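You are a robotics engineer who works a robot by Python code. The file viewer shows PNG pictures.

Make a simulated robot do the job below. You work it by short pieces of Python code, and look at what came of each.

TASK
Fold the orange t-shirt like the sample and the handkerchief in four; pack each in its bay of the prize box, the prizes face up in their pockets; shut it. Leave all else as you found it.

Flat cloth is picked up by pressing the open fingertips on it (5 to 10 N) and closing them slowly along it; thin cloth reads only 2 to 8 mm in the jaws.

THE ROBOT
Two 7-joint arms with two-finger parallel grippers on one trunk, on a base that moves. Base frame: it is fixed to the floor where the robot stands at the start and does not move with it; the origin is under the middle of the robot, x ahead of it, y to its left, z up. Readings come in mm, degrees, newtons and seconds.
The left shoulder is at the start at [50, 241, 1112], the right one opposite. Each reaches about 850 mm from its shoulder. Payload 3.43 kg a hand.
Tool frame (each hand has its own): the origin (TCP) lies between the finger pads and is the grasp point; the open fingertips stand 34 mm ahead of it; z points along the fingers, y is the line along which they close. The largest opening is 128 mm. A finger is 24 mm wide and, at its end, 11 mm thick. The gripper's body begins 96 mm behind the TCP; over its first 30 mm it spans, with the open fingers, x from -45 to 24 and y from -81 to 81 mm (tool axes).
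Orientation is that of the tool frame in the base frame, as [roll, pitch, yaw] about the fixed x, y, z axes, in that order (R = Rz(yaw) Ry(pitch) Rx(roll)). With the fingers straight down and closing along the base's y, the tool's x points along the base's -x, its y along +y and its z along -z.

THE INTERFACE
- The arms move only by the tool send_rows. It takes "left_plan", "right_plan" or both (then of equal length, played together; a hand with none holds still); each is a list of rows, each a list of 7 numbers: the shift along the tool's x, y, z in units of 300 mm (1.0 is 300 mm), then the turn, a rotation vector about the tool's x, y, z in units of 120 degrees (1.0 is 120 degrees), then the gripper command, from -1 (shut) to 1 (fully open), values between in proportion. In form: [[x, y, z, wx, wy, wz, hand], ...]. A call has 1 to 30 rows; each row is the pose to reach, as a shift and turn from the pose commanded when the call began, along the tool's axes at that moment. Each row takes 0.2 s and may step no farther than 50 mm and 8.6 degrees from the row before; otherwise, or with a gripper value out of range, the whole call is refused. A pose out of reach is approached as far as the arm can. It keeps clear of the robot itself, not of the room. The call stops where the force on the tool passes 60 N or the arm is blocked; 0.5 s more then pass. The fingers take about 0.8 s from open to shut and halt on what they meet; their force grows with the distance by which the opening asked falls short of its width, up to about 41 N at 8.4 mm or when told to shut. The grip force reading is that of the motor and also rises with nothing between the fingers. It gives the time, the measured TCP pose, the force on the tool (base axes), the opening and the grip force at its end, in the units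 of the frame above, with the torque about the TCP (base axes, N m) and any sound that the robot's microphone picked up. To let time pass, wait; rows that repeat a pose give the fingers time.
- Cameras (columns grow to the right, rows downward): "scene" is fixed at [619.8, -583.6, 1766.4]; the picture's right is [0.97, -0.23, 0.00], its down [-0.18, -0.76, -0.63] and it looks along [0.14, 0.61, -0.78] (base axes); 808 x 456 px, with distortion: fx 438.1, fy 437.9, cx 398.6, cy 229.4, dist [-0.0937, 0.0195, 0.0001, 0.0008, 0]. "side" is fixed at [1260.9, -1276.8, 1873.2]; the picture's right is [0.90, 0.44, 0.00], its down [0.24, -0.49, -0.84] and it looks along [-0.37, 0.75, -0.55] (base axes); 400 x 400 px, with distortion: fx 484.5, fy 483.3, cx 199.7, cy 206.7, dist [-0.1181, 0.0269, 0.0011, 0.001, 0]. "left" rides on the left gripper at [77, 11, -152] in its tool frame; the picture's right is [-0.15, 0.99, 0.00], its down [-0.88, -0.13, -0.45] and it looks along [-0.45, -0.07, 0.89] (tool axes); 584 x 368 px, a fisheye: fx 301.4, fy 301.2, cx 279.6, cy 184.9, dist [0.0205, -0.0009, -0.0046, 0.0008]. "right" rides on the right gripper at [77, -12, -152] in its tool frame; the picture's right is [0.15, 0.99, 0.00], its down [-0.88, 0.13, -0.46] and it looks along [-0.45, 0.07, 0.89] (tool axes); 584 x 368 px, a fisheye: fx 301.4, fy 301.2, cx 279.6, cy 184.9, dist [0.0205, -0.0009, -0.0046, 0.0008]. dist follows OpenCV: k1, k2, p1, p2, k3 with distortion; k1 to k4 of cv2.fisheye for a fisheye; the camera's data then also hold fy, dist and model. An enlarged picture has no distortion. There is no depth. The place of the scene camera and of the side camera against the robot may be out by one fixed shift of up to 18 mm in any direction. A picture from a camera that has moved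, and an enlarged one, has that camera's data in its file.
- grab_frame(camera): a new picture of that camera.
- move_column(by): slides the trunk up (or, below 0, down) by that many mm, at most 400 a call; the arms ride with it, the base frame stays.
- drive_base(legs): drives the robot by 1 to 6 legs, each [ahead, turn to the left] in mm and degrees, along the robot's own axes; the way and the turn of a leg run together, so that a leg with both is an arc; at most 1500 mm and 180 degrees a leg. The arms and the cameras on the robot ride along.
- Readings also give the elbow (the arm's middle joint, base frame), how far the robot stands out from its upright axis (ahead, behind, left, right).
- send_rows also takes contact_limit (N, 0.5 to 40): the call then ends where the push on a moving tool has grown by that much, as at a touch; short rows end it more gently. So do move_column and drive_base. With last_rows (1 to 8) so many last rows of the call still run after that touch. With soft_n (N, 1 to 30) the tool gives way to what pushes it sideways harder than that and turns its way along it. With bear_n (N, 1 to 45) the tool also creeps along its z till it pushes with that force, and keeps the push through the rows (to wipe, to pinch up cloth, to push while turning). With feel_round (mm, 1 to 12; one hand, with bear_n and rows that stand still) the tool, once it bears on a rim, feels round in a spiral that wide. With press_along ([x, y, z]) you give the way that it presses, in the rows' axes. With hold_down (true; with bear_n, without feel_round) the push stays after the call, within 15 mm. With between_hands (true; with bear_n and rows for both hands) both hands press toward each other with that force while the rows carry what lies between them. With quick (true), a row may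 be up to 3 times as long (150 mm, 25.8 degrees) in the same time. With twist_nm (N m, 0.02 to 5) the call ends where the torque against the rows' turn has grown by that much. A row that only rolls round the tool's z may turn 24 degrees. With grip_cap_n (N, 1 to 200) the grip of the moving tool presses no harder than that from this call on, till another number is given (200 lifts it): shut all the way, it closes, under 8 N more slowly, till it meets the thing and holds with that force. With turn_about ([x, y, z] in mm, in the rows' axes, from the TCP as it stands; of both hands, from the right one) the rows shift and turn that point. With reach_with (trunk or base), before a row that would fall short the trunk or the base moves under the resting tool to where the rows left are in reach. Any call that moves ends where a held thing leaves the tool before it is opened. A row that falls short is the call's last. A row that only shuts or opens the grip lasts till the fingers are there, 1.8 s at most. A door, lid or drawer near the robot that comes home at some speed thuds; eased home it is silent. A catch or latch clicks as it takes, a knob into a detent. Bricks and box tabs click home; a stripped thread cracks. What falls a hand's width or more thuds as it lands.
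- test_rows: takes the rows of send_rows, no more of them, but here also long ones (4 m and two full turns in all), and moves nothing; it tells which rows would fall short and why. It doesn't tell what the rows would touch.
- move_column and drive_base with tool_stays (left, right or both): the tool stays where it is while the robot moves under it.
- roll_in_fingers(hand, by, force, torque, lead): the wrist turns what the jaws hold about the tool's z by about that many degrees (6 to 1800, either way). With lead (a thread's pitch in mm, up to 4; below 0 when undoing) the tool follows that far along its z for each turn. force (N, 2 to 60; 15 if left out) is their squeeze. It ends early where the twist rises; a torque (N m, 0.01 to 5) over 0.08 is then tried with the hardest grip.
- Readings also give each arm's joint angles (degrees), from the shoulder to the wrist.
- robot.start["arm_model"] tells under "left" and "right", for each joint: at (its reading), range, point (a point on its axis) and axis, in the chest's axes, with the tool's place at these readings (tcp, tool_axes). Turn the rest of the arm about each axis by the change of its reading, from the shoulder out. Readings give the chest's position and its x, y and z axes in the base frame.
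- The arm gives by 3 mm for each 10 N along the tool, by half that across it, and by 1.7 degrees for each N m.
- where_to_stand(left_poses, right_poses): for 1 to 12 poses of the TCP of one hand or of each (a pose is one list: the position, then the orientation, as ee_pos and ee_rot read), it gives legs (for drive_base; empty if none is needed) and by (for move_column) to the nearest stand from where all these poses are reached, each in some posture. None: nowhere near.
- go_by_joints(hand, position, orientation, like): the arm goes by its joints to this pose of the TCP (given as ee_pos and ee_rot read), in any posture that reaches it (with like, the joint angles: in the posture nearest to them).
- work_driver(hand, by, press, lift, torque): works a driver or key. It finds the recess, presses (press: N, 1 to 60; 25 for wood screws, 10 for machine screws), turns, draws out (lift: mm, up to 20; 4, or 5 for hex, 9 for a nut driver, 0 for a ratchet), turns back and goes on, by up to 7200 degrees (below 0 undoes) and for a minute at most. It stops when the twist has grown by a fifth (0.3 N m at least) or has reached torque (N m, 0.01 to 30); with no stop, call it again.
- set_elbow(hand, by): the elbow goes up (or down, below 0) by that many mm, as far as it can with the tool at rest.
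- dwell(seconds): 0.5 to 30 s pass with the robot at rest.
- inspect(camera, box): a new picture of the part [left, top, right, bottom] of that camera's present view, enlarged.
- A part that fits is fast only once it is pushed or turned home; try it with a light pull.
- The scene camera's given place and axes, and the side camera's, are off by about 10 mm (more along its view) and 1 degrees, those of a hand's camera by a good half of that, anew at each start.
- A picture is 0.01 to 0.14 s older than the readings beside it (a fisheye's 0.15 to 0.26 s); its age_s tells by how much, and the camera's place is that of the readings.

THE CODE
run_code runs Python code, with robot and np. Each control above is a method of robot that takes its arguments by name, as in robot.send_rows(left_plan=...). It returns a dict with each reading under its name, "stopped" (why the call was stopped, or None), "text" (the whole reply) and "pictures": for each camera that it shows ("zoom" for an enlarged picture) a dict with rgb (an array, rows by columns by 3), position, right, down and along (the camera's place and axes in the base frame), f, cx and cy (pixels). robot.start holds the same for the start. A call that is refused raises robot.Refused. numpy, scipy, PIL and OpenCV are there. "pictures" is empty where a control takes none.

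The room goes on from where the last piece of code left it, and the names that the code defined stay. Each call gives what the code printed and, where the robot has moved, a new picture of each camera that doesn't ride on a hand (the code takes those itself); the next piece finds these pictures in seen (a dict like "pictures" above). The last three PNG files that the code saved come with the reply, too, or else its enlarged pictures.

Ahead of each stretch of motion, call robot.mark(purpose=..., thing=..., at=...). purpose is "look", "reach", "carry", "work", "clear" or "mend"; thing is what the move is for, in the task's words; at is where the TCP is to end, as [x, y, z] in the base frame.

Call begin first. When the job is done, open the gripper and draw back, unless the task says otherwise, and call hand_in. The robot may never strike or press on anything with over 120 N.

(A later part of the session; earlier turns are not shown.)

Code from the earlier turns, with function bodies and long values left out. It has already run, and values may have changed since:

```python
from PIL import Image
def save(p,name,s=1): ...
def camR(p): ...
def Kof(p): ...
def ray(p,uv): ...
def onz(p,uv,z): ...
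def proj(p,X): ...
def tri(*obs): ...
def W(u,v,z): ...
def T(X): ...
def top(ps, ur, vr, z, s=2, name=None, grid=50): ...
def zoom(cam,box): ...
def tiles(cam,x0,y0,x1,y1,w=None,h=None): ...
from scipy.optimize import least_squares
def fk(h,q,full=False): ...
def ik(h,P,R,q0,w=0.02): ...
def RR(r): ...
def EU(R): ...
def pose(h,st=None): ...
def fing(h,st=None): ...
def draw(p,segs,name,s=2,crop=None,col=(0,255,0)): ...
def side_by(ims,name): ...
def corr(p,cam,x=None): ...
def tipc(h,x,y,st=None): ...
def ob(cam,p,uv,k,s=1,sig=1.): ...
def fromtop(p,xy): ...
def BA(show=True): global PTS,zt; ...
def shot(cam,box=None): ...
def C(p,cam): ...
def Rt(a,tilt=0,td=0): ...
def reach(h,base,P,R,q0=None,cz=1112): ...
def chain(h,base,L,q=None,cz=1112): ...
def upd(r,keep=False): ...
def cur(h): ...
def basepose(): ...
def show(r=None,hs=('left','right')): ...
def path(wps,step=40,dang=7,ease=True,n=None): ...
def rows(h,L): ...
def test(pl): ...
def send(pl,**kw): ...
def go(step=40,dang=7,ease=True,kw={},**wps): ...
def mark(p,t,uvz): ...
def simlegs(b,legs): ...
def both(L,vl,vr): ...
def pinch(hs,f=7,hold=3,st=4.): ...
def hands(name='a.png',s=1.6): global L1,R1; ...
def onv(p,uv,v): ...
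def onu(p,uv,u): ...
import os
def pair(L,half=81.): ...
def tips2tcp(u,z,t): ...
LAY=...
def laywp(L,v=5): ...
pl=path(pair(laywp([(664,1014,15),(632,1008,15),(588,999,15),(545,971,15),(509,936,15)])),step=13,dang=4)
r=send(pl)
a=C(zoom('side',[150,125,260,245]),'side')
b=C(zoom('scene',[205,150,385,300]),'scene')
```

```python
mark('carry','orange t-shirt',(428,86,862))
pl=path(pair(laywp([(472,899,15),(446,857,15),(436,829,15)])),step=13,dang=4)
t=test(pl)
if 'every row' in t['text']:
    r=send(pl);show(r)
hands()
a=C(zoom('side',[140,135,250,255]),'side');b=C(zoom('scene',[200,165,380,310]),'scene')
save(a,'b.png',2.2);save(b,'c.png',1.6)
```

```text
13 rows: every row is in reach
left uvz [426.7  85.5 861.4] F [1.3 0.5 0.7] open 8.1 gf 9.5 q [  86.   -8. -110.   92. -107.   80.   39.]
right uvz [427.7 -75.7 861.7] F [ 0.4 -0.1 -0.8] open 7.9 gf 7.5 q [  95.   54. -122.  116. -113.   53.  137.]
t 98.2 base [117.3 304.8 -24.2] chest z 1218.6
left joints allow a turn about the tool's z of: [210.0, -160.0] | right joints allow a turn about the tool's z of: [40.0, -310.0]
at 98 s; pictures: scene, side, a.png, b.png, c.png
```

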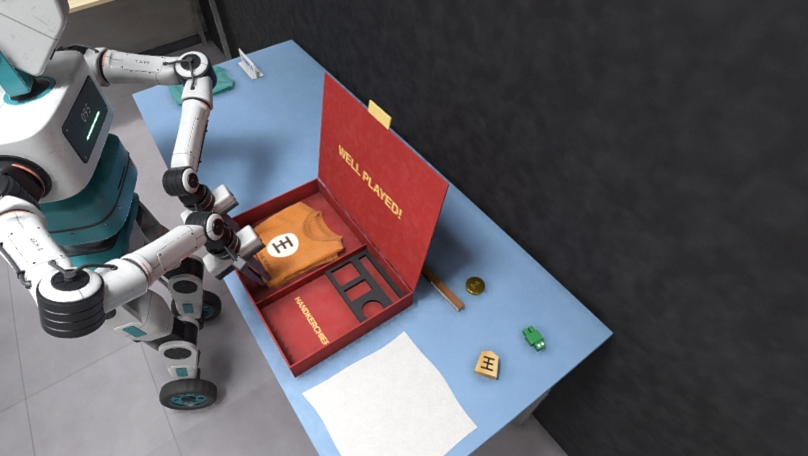

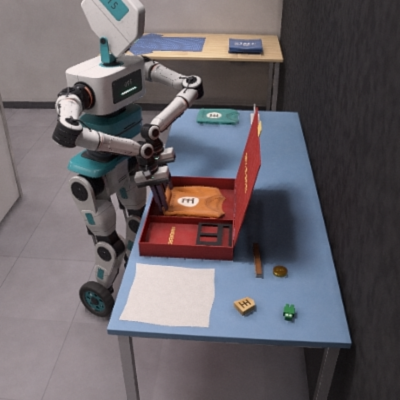

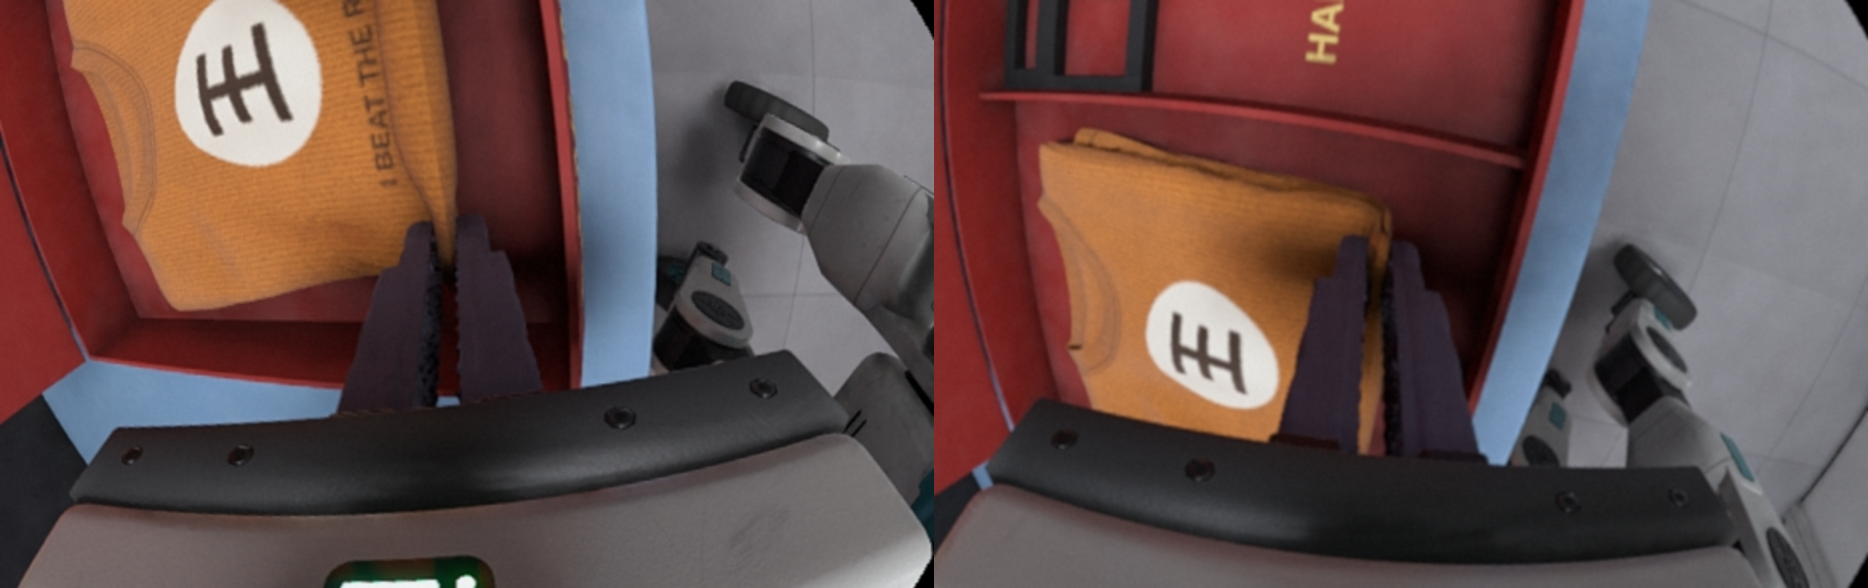

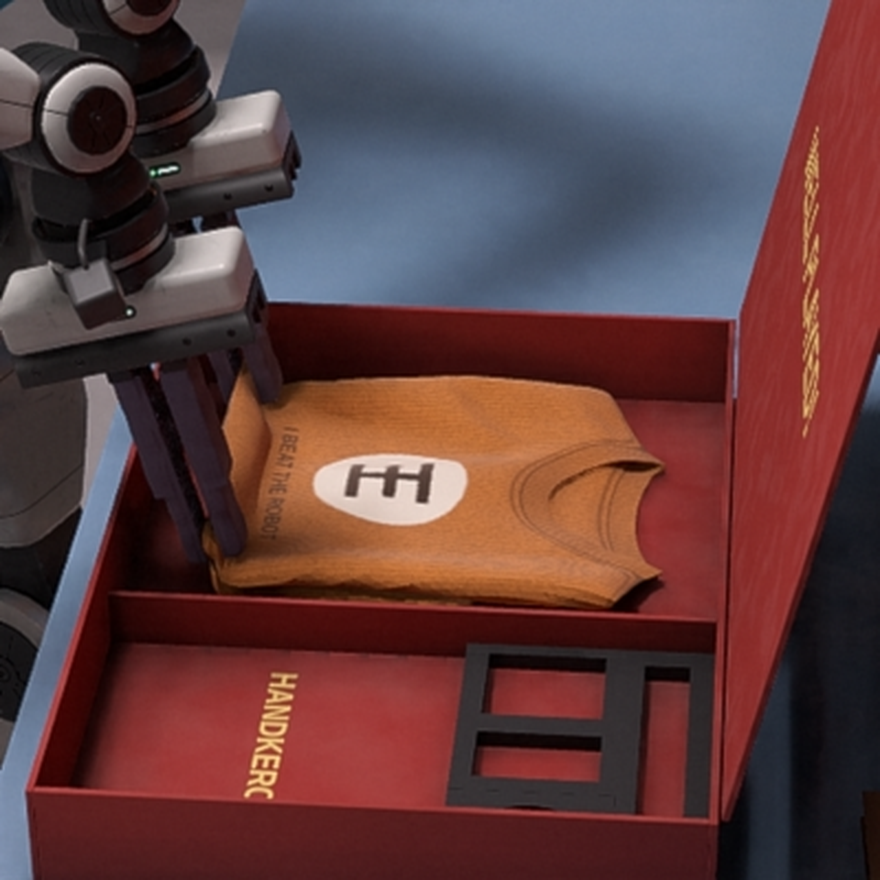

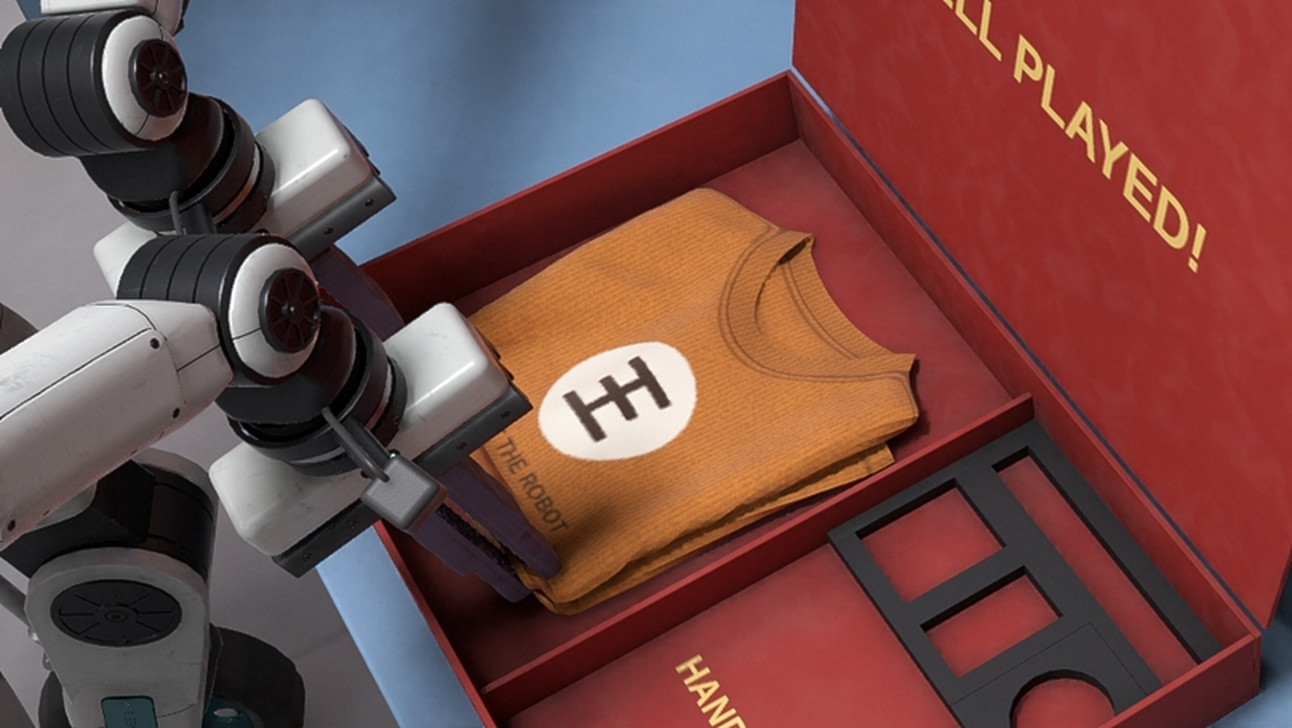

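```python
mark('clear','orange t-shirt',(360,80,960))
r=send({h:[(cur(h)[0],cur(h)[1],g) for g in (18,30)] for h in ('left','right')})
wp=pair([(419,5,892,-90,12,32),(415,5,925,-90,6,34)])
wp['left'].append(((345,85,965),Rt(-50),44));wp['right'].append(((500,-80,965),Rt(-50),44))
pl=path(wp,step=25)
t=test(pl)
if 'every row' in t['text']:
    r=send(pl);show(r)
hands()
a=C(zoom('side',[140,135,250,255]),'side');b=C(zoom('scene',[200,165,380,310]),'scene')
save(a,'b.png',2.2);save(b,'c.png',1.6)
```

```text
11 rows: every row is in reach
left uvz [344.9  85.5 965.2] F [ 1.3 -0.7 -0.5] open 43.9 gf 0.1 q [ 92.  -7. -94.  99. -88.  85.  79.]
right uvz [499.9 -79.3 965.1] F [-0.2 -0.7  0.4] open 43.9 gf 0.0 q [ 103.   36. -112.   91.  -79.   76.   77.]
t 102.1 base [117.3 304.8 -24.2] chest z 1215.2
left joints allow a turn about the tool's z of: [250.0, -90.0] | right joints allow a turn about the tool's z of: [100.0, -250.0]
at 102 s; pictures: scene, side, a.png, b.png, c.png
```

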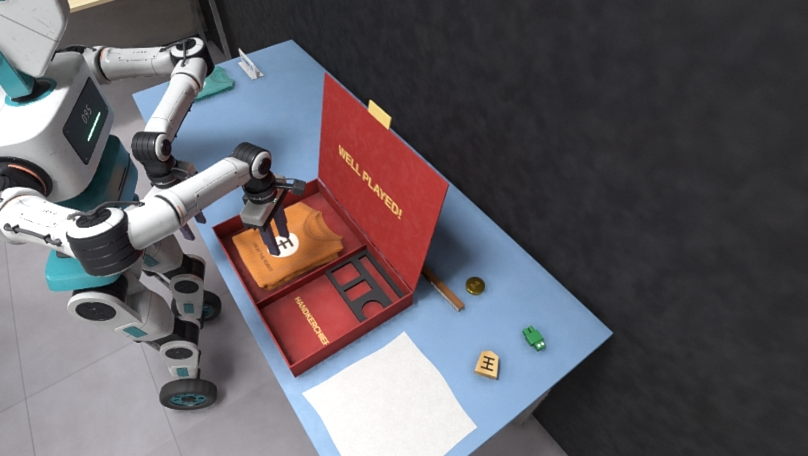

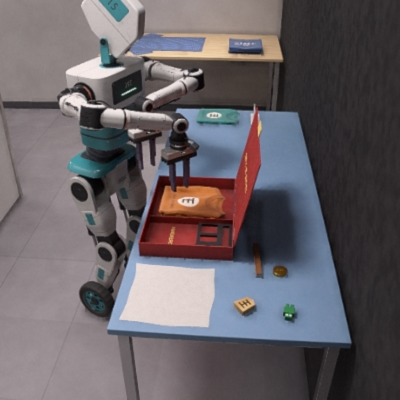

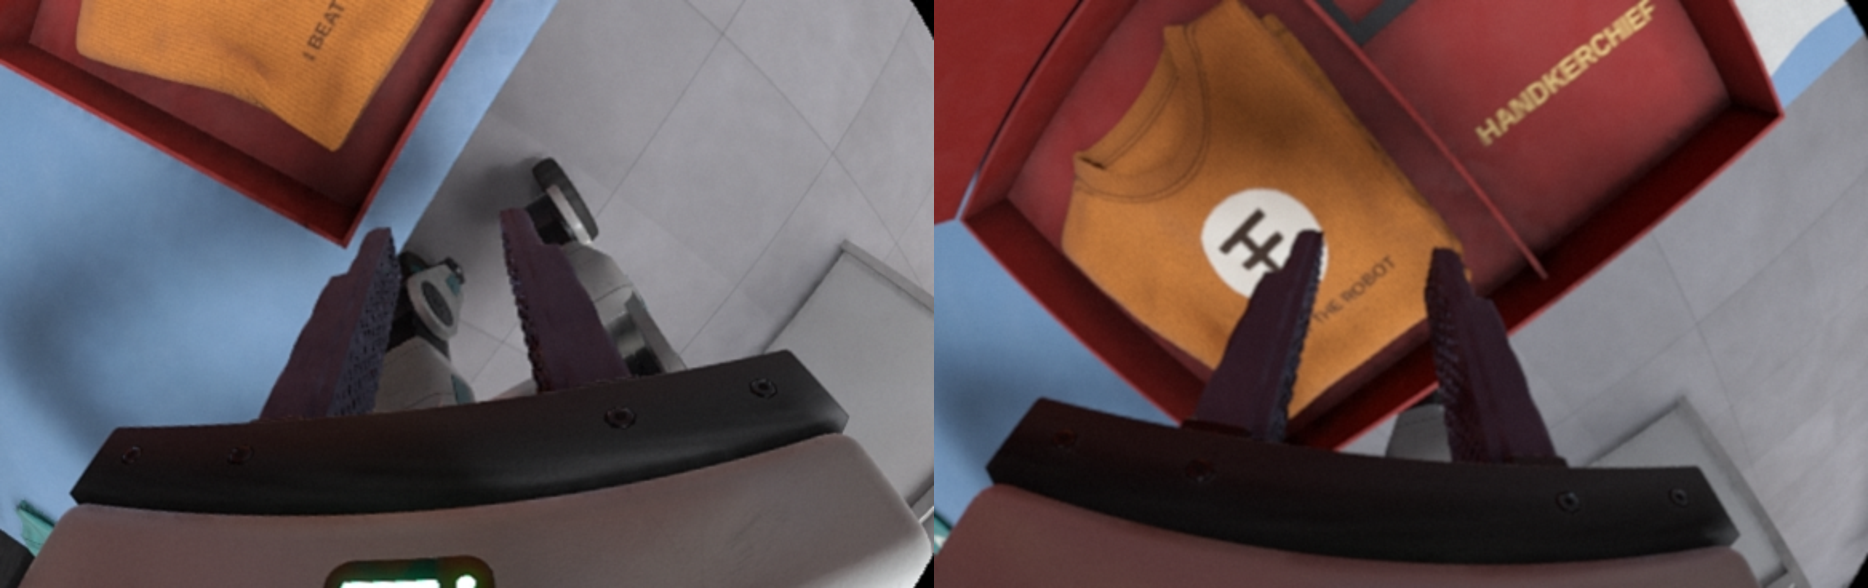

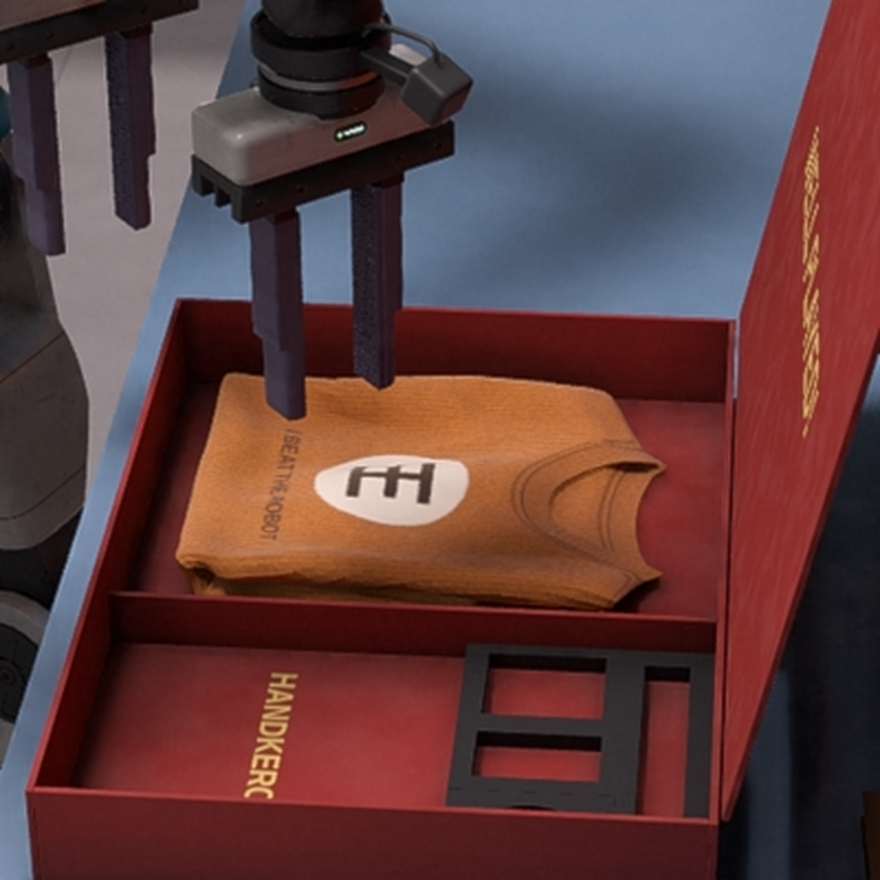

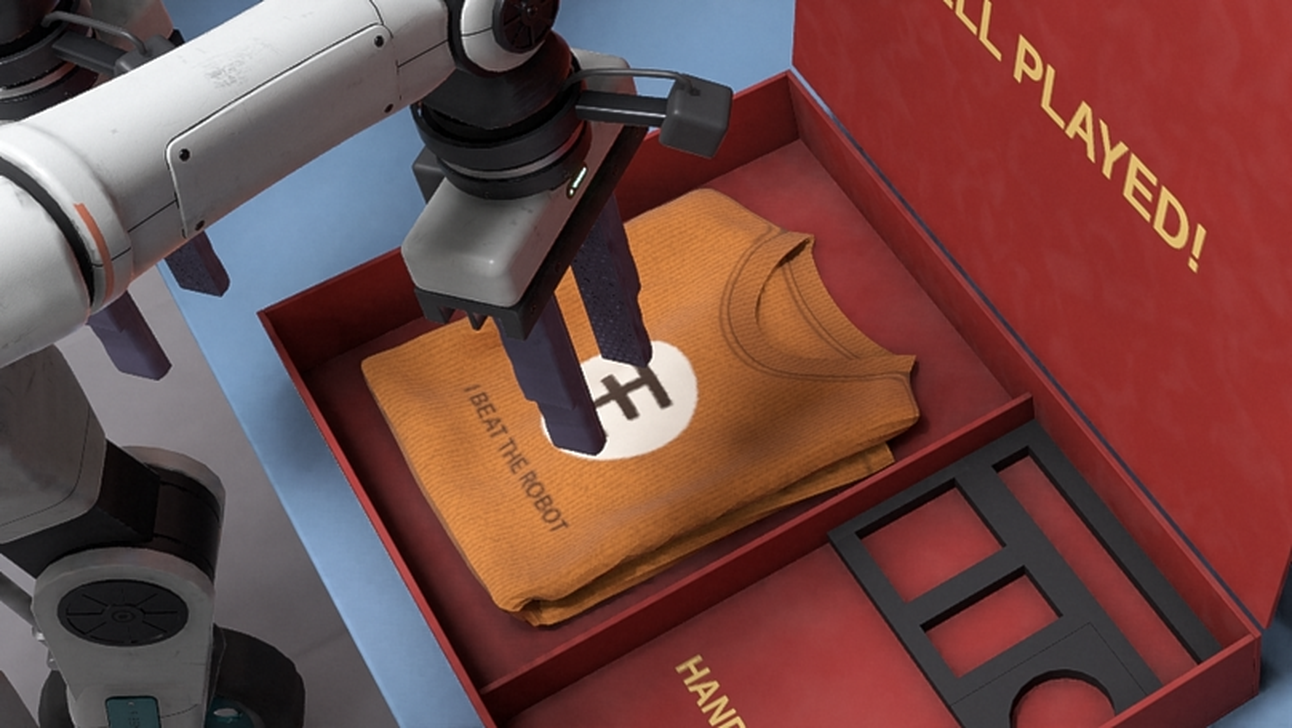

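```python
top([b],(370,720),(-150,160),832,2,'a.png')
Sp=[C(p,'scene') for p in [shot('scene')]+tiles('scene',285,250,560,456,w=140,h=80)]
Dp=[C(p,'side') for p in [shot('side')]+tiles('side',115,232,305,330,w=70,h=70)]
top(Sp,(350,950),(-700,-200),801,1.7,'b.png');top(Dp,(350,950),(-700,-200),801,1.7,'c.png')
side_by([Image.open('b.png'),Image.open('c.png')],'b.png');os.remove('c.png')
```

```text
at 102 s; pictures: a.png, b.png
```

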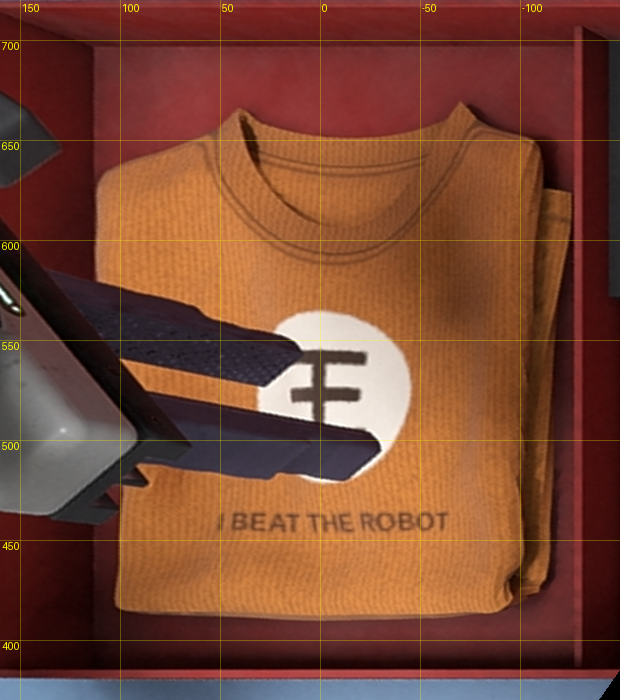

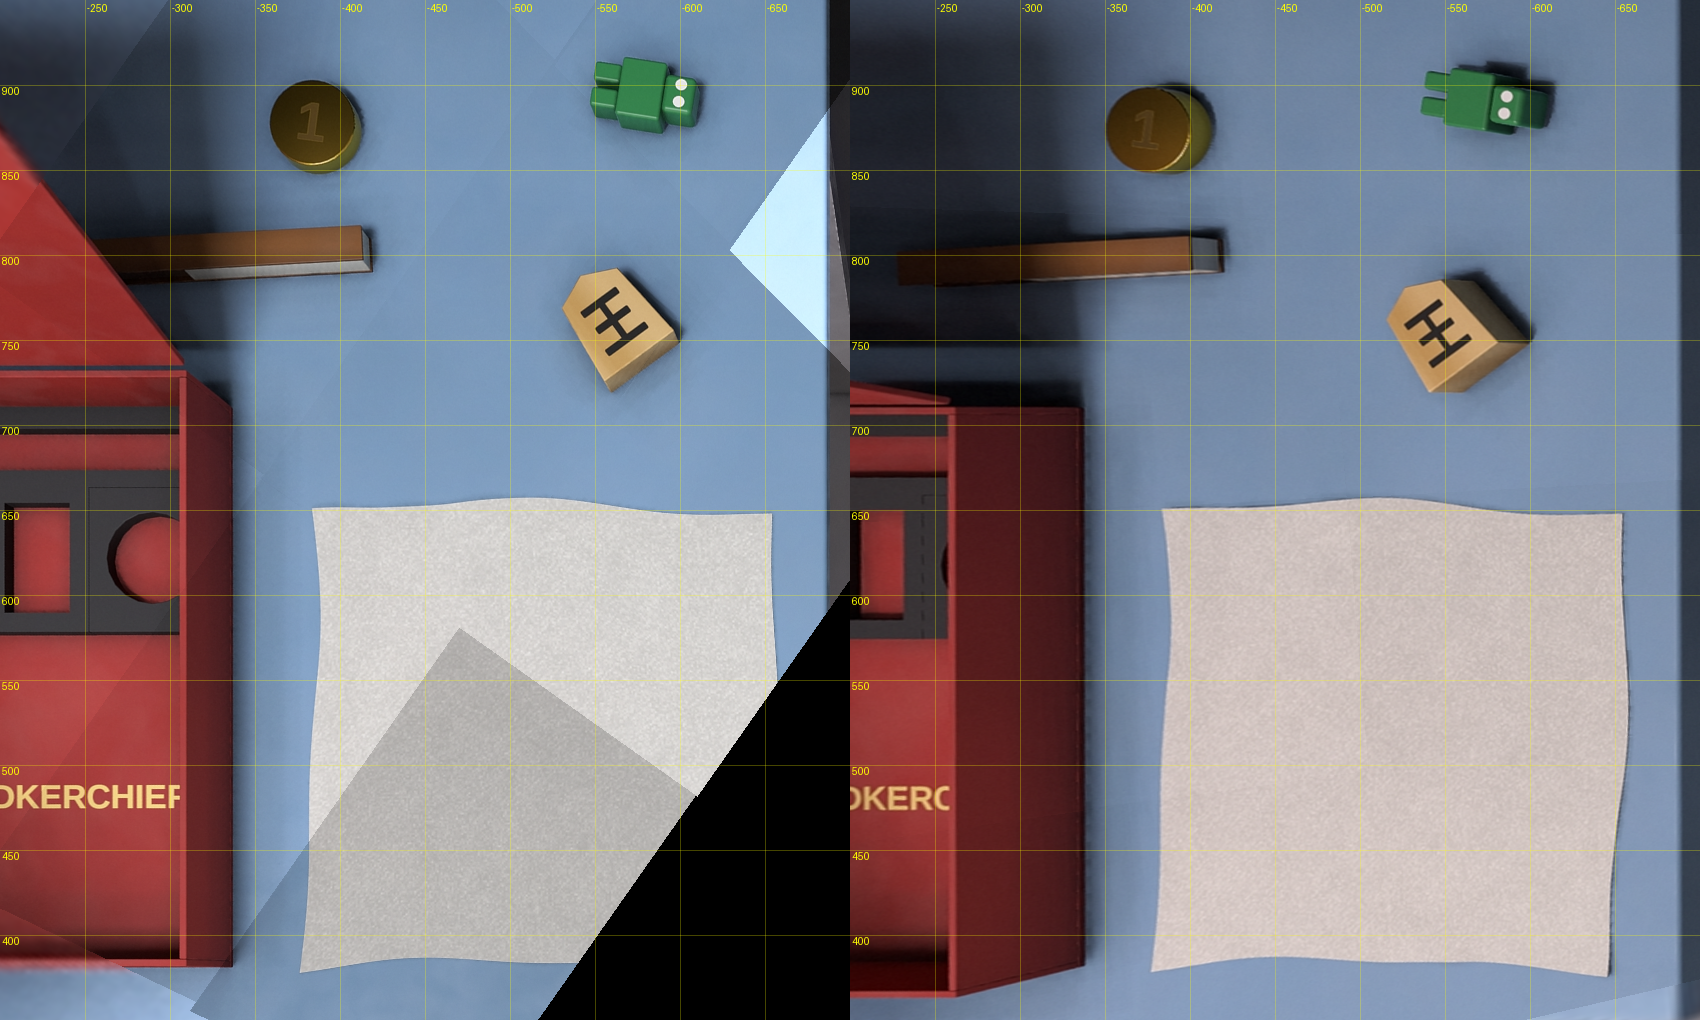

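```python
b0=basepose()
s=least_squares(lambda x:simlegs(b0,[[0,x[0]],[x[1],0],[140,x[2]]])-[90,-470,15],[-75,690,115]).x
legs=[[0,float(s[0])],[float(s[1]),0],[140,float(s[2])]];print(legs)
mark('reach','handkerchief',(400,-512,965))
r=upd(robot.drive_base(legs=legs));show(r)
hands()
```

```text
[[0, -75.15804817727292], [705.0521154483891, 0], [140, 114.3580481772729]]
left uvz [ 412.8 -500.2  965.1] F [ 0.4  0.6 -1. ] open 43.9 gf 0.0 q [ 92.  -7. -94.  98. -88.  85.  79.]
right uvz [ 636.4 -532.5  965. ] F [-0.6 -0.4  0.2] open 43.9 gf 0.0 q [ 103.   36. -112.   91.  -79.   76.   77.]
t 114.0 base [  97.  -469.4   14.3] chest z 1215.2
cut short: leg 3
at 114 s; pictures: scene, side, a.png
```

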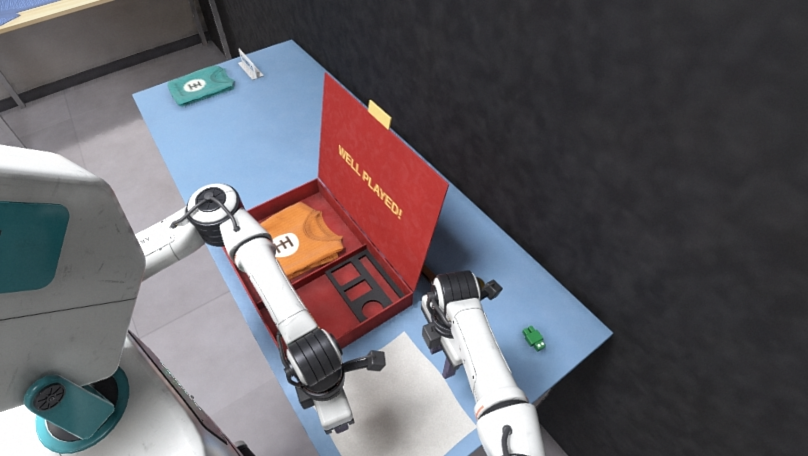

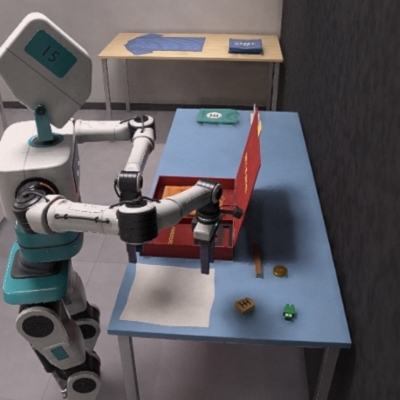

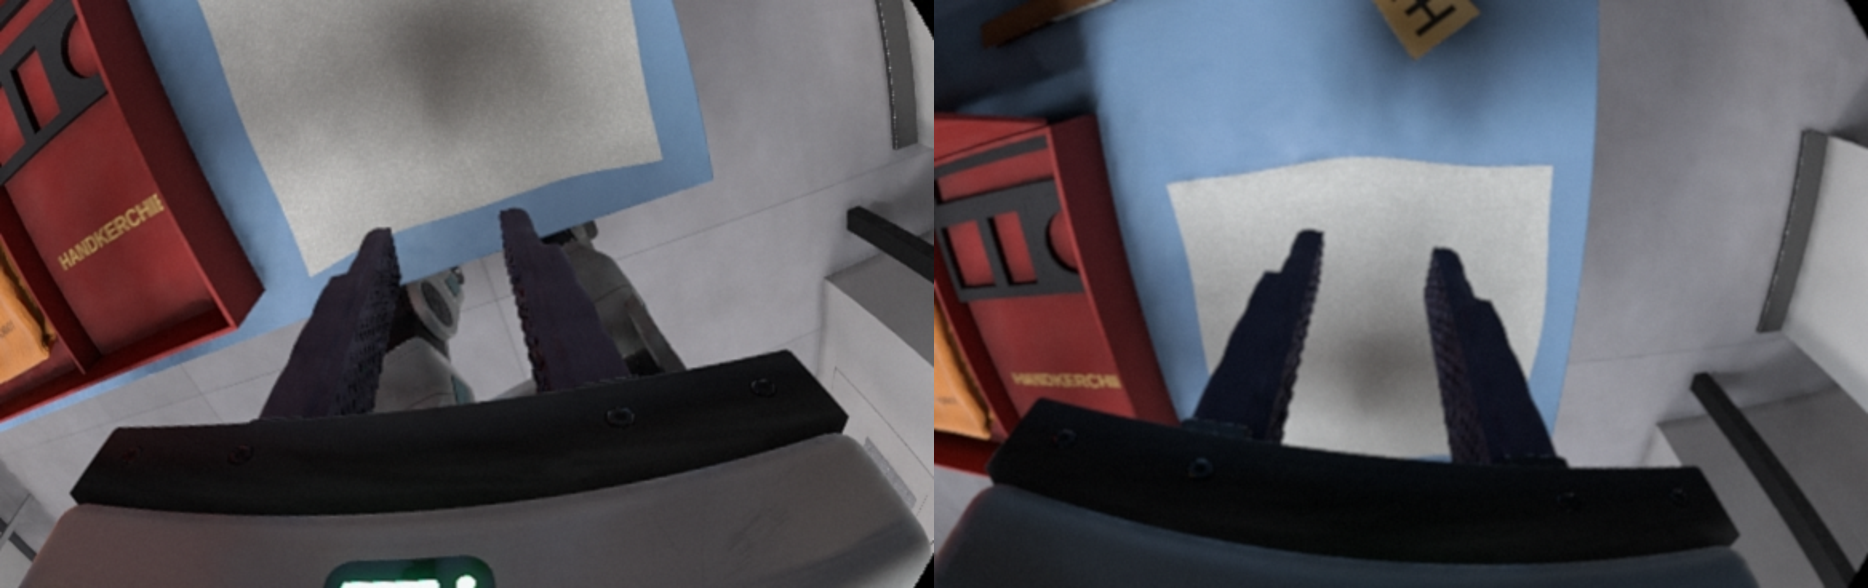

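```python
print(r['text']);print([k for k in r if k not in robot.start])
Lr=shot('left');Rr=shot('right')
for p,cam,uv,k in ((Lr,'left',(310,277),'h3'),(Lr,'left',(662,159),'h4'),(Rr,'right',(1167-934,184),'h1'),(Rr,'right',(1553-934,166),'h2'),(Lr,'left',(264,292),'t_b1'),(Lr,'left',(237,329),'B1')):
    print(k,T(onz(C(p,cam),(np.array(uv)+.5)/1.6-.5,PTS[k][2])),T(PTS[k]));ob(cam,p,uv,k,1.6,.7)
BA()
```

```text
time_s: 114.0
left_ee_pos: [567.4, -314.1, 965.1]
left_ee_rot: [179.8, 0.0, 9.8]
left_contact_force: [0.2, 0.7, -1.0]
left_torque: [-0.26, 0.15, 0.12]
left_opening: 43.9
left_grip_force: 0.0
left_joint angles: [92.1, -6.6, -94.1, 98.5, -88.5, 85.2, 78.9]
left_elbow: [442.0, -41.0, 1225.0]
right_ee_pos: [787.3, -262.2, 965.0]
right_ee_rot: [179.9, -0.1, 10.0]
right_contact_force: [-0.4, -0.6, 0.2]
right_torque: [0.1, -0.17, -0.03]
right_opening: 43.9
right_grip_force: 0.0
right_joint angles: [103.3, 36.5, -111.7, 90.6, -79.2, 76.5, 76.8]
right_elbow: [751.0, -553.0, 1268.0]
trunk travel left (down, up): [-386.0, 15.0]
robot x, y, heading: [262.3, -401.2, 35.8]
stands out: [600.0, 280.0, 300.0, 480.0]
chest position: [263.2, -400.2, 1215.2]
chest axes: [[0.8089, 0.5879, 0.0], [-0.5879, 0.8089, 0.0001], [0.0001, -0.0001, 1.0]]
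cut short: leg 3
['cut short']
h3 [ 378.1 -378.   800.5] [ 378.5 -376.1  800.5]
h4 [ 375.2 -647.1  800.3] [ 376.6 -645.9  800.3]
h1 [ 649.9 -384.3  801.1] [ 651.2 -383.8  801.1]
h2 [ 648.6 -652.5  801.1] [ 647.7 -653.7  801.1]
t_b1 [ 379.9 -335.8  799.2] [ 382.1 -335.9  799.2]
B1 [ 381.  -336.6  856.8] [ 383.5 -334.9  856.8]
scene [-1.57, -13.92, 7.71, -0.06, 0.36, 0.28]
side [-2.77, -4.01, -4.13, 0.07, 0.09, 0.1]
left [2.32, 5.15, 0.01, -0.27, -0.8, 0.43]
right [1.0, -1.62, 0.37, -0.11, 0.3, -0.15]
table 799.3873681080806
B1 [ 382.4 -335.8  857.5]
B2 [ 709.9 -337.   862. ]
B3 [706.4 132.  863.8]
c1 [732.3 737.3 803.4]
c2 [617.1 738.4 803.3]
h1 [ 650.7 -384.4  801.7]
h2 [ 647.8 -653.1  800.8]
h3 [ 378.7 -376.7  800.6]
h4 [ 376.  -646.4  801. ]
hem [494.  242.8 801.5]
pr [674.9 584.9 803.4]
s1 [954.1 615.4 803.6]
s2 [893.4 516.8 803.3]
s3 [856.9 531.2 803.3]
t_b1 [ 381.6 -336.   800.1]
t_fl [1060.6 1067.8  799.5]
t_fr [1063.  -686.   798.9]
bad [('scene', 'B1', [-1.6, 3.3])]
at 114 s; pictures: none, as the robot has not moved
```

```python
def hk1(L):
    o=dict(left=[],right=[])
    for dv,z,t,g in L:
        o['left'].append(((399,-512.5+dv,z),Rt(-1.6,t,88.4),g));o['right'].append(((642,-519.5+dv,z),Rt(-1.6,t,88.4),g))
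    return o
test(path(hk1([(0,880,0,44),(0,834,0,44),(50,910,0,0),(120,965,10,0),(0,840,20,0)])))
mark('reach','handkerchief',(399,-512.5,835))
go(step=30,**hk1([(0,885,0,44),(0,843,0,44)]))
r=send(path(hk1([(0,827,0,44)]),step=3,ease=False),contact_limit=5);show(r)
hands()
```

```text
17 rows: left hand would fall short: row 16, 17 (row 16: the arm would meet the robot's body; short by 31.0 mm and 1.0 degrees; no clear posture reaches the last pose from here; it does with the tool turned by [-7.0, -13.0, -4.0] degrees about the base axes; with reach_with the robot looks for a place from which the rows are in reach)
left uvz [ 398.8 -512.4  842.5] F [ 0.6 -0.   1.3] open 43.9 gf 0.0 q [  80.  -11. -108.   93. -100.   75.   91.]
right uvz [ 642.3 -519.5  842.9] F [ 0.1 -0.1  0.7] open 43.9 gf 0.2 q [  89.   31. -114.   82.  -87.   66.   67.]
t 115.7 base [  97.1 -469.5   14.3] chest z 1215.2
left joints allow a turn about the tool's z of: [260.0, -80.0] | right joints allow a turn about the tool's z of: [110.0, -230.0]
STOPPED: stopped in row 6 (left hand): the force on the tool changed by as much as was asked; the commanded pose now lies on the row's line, as far along as the tool got
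left uvz [ 399.1 -512.7  835.4] F [0.2 0.9 1.3] open 43.0 gf 0.1 q [  80.  -11. -108.   92. -101.   74.   91.]
right uvz [ 642.3 -518.6  835.5] F [ 0.7 -0.6  1.1] open 43.9 gf 0.1 q [  88.   30. -114.   81.  -87.   65.   66.]
t 117.3 base [  97.1 -469.5   14.3] chest z 1215.0
left joints allow a turn about the tool's z of: [260.0, -110.0] | right joints allow a turn about the tool's z of: [100.0, -230.0] | stopped in row 6 (left hand): the force on the tool changed by as much as was asked; the commanded pose now lies on the row's line, as far along as the tool got
at 117 s; pictures: scene, side, a.png
```

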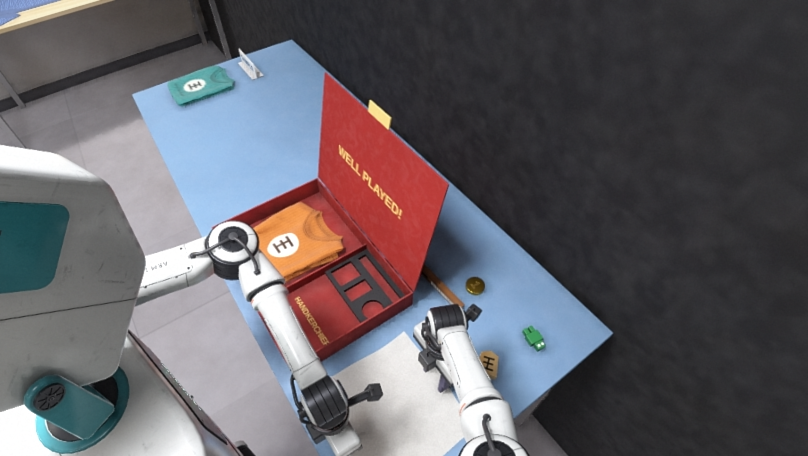

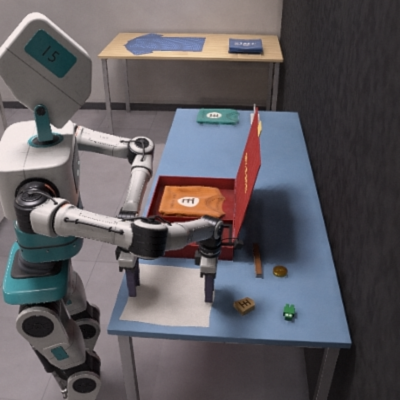

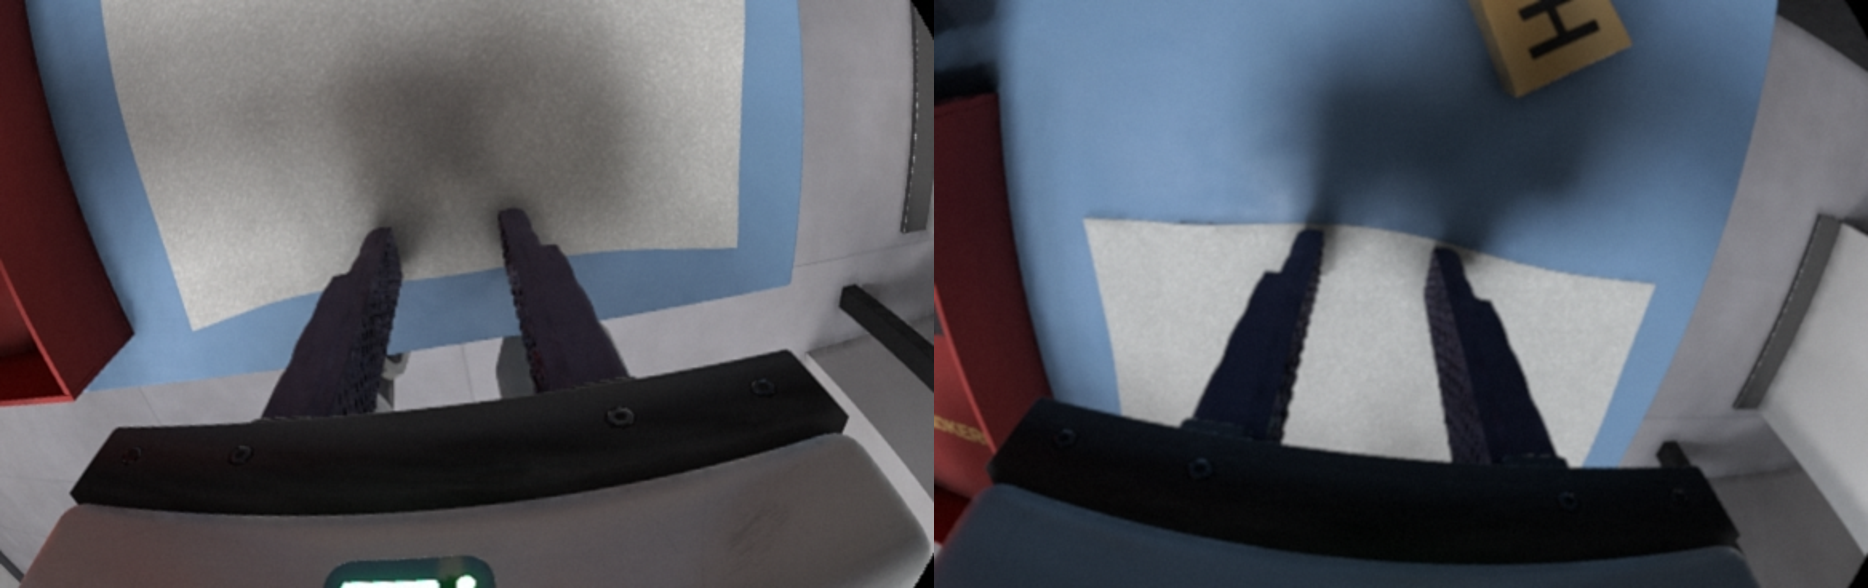

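```python
mark('work','handkerchief',(399,-512.5,835))
r=pinch(['left','right'],f=7,hold=3)
def hk1(L):
    o=dict(left=[],right=[])
    for du,dv,z,t,g in L:
        o['left'].append(((399+du,-512.5+dv,z),Rt(-1.6,t,88.4),g));o['right'].append(((642+du,-519.5+dv,z),Rt(-1.6,t,88.4),g))
    return o
test(path(hk1([(10,45,910,0,0),(28,122,962,10,0),(28,60,895,15,0),(28,0,840,18,0)])))
hands()
```

```text
left uvz [ 398.5 -513.   835.2] F [-0.2  0.7  6.7] open 2.0 gf 28.3 q [  80.  -11. -108.   93. -101.   74.   91.]
right uvz [ 642.4 -518.6  835.2] F [-0.8  0.1  6.9] open 2.0 gf 41.1 q [  88.   30. -114.   81.  -88.   65.   67.]
t 127.3 base [  97.1 -469.5   14.3] chest z 1215.2
left joints allow a turn about the tool's z of: [260.0, -110.0] | right joints allow a turn about the tool's z of: [100.0, -230.0]
11 rows: left hand would fall short: row 9, 10, 11 (row 9: the arm would meet the robot's body; short by 6.0 mm and 0.0 degrees; no clear posture reaches the last pose from here; it does with the tool turned by [-7.0, -13.0, -3.0] degrees about the base axes; with reach_with the robot looks for a place from which the rows are in reach)
at 127 s; pictures: scene, side, a.png
```

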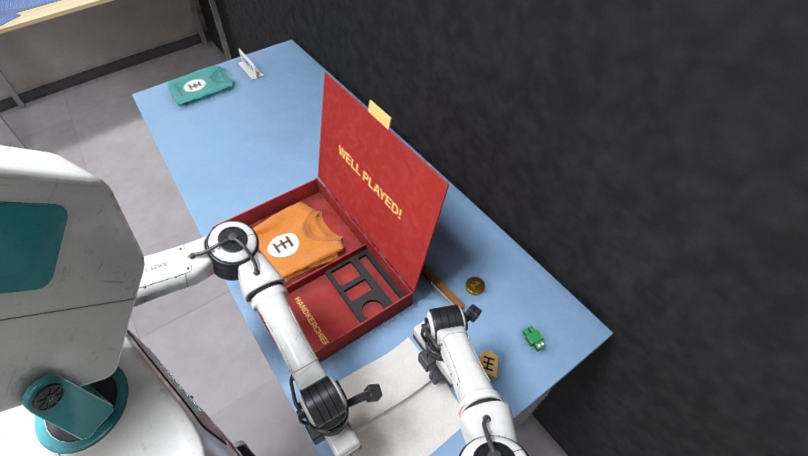

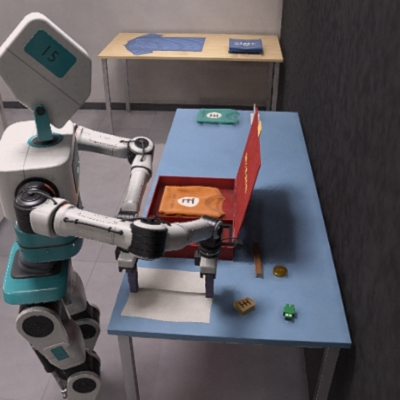

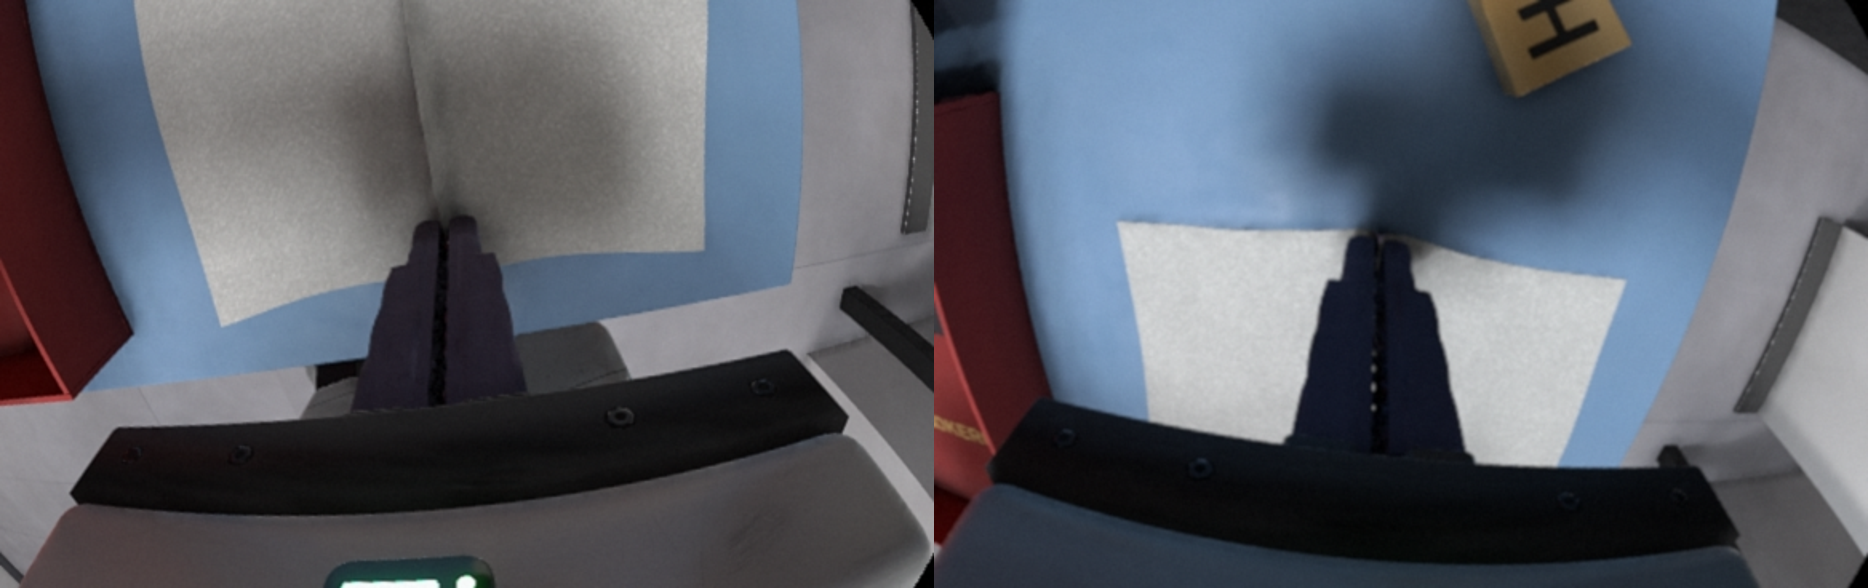

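```python
up=[(10,45,905,3,0),(30,135,966,10,0)];dn=[(30,110,945,12,0),(30,62,893,14,0),(30,6,840,14,0)]
t=test(path(hk1(up+dn)))
if 'every row' in t['text']:
    mark('work','handkerchief',(429,-377,966))
    go(step=18,**hk1(up))
hands()
a=C(zoom('side',[120,200,240,320]),'side');b=C(zoom('scene',[280,290,480,440]),'scene')
save(a,'b.png',2.2);save(b,'c.png',1.4)
```

```text
12 rows: left hand would fall short: row 11, 12 (row 11: the arm would meet the robot's body; short by 14.0 mm and 0.0 degrees; no clear posture reaches the last pose from here; it does with the tool turned by [-6.0, -13.0, -3.0] degrees about the base axes; with reach_with the robot looks for a place from which the rows are in reach)
at 127 s; pictures: scene, side, a.png, b.png, c.png
```

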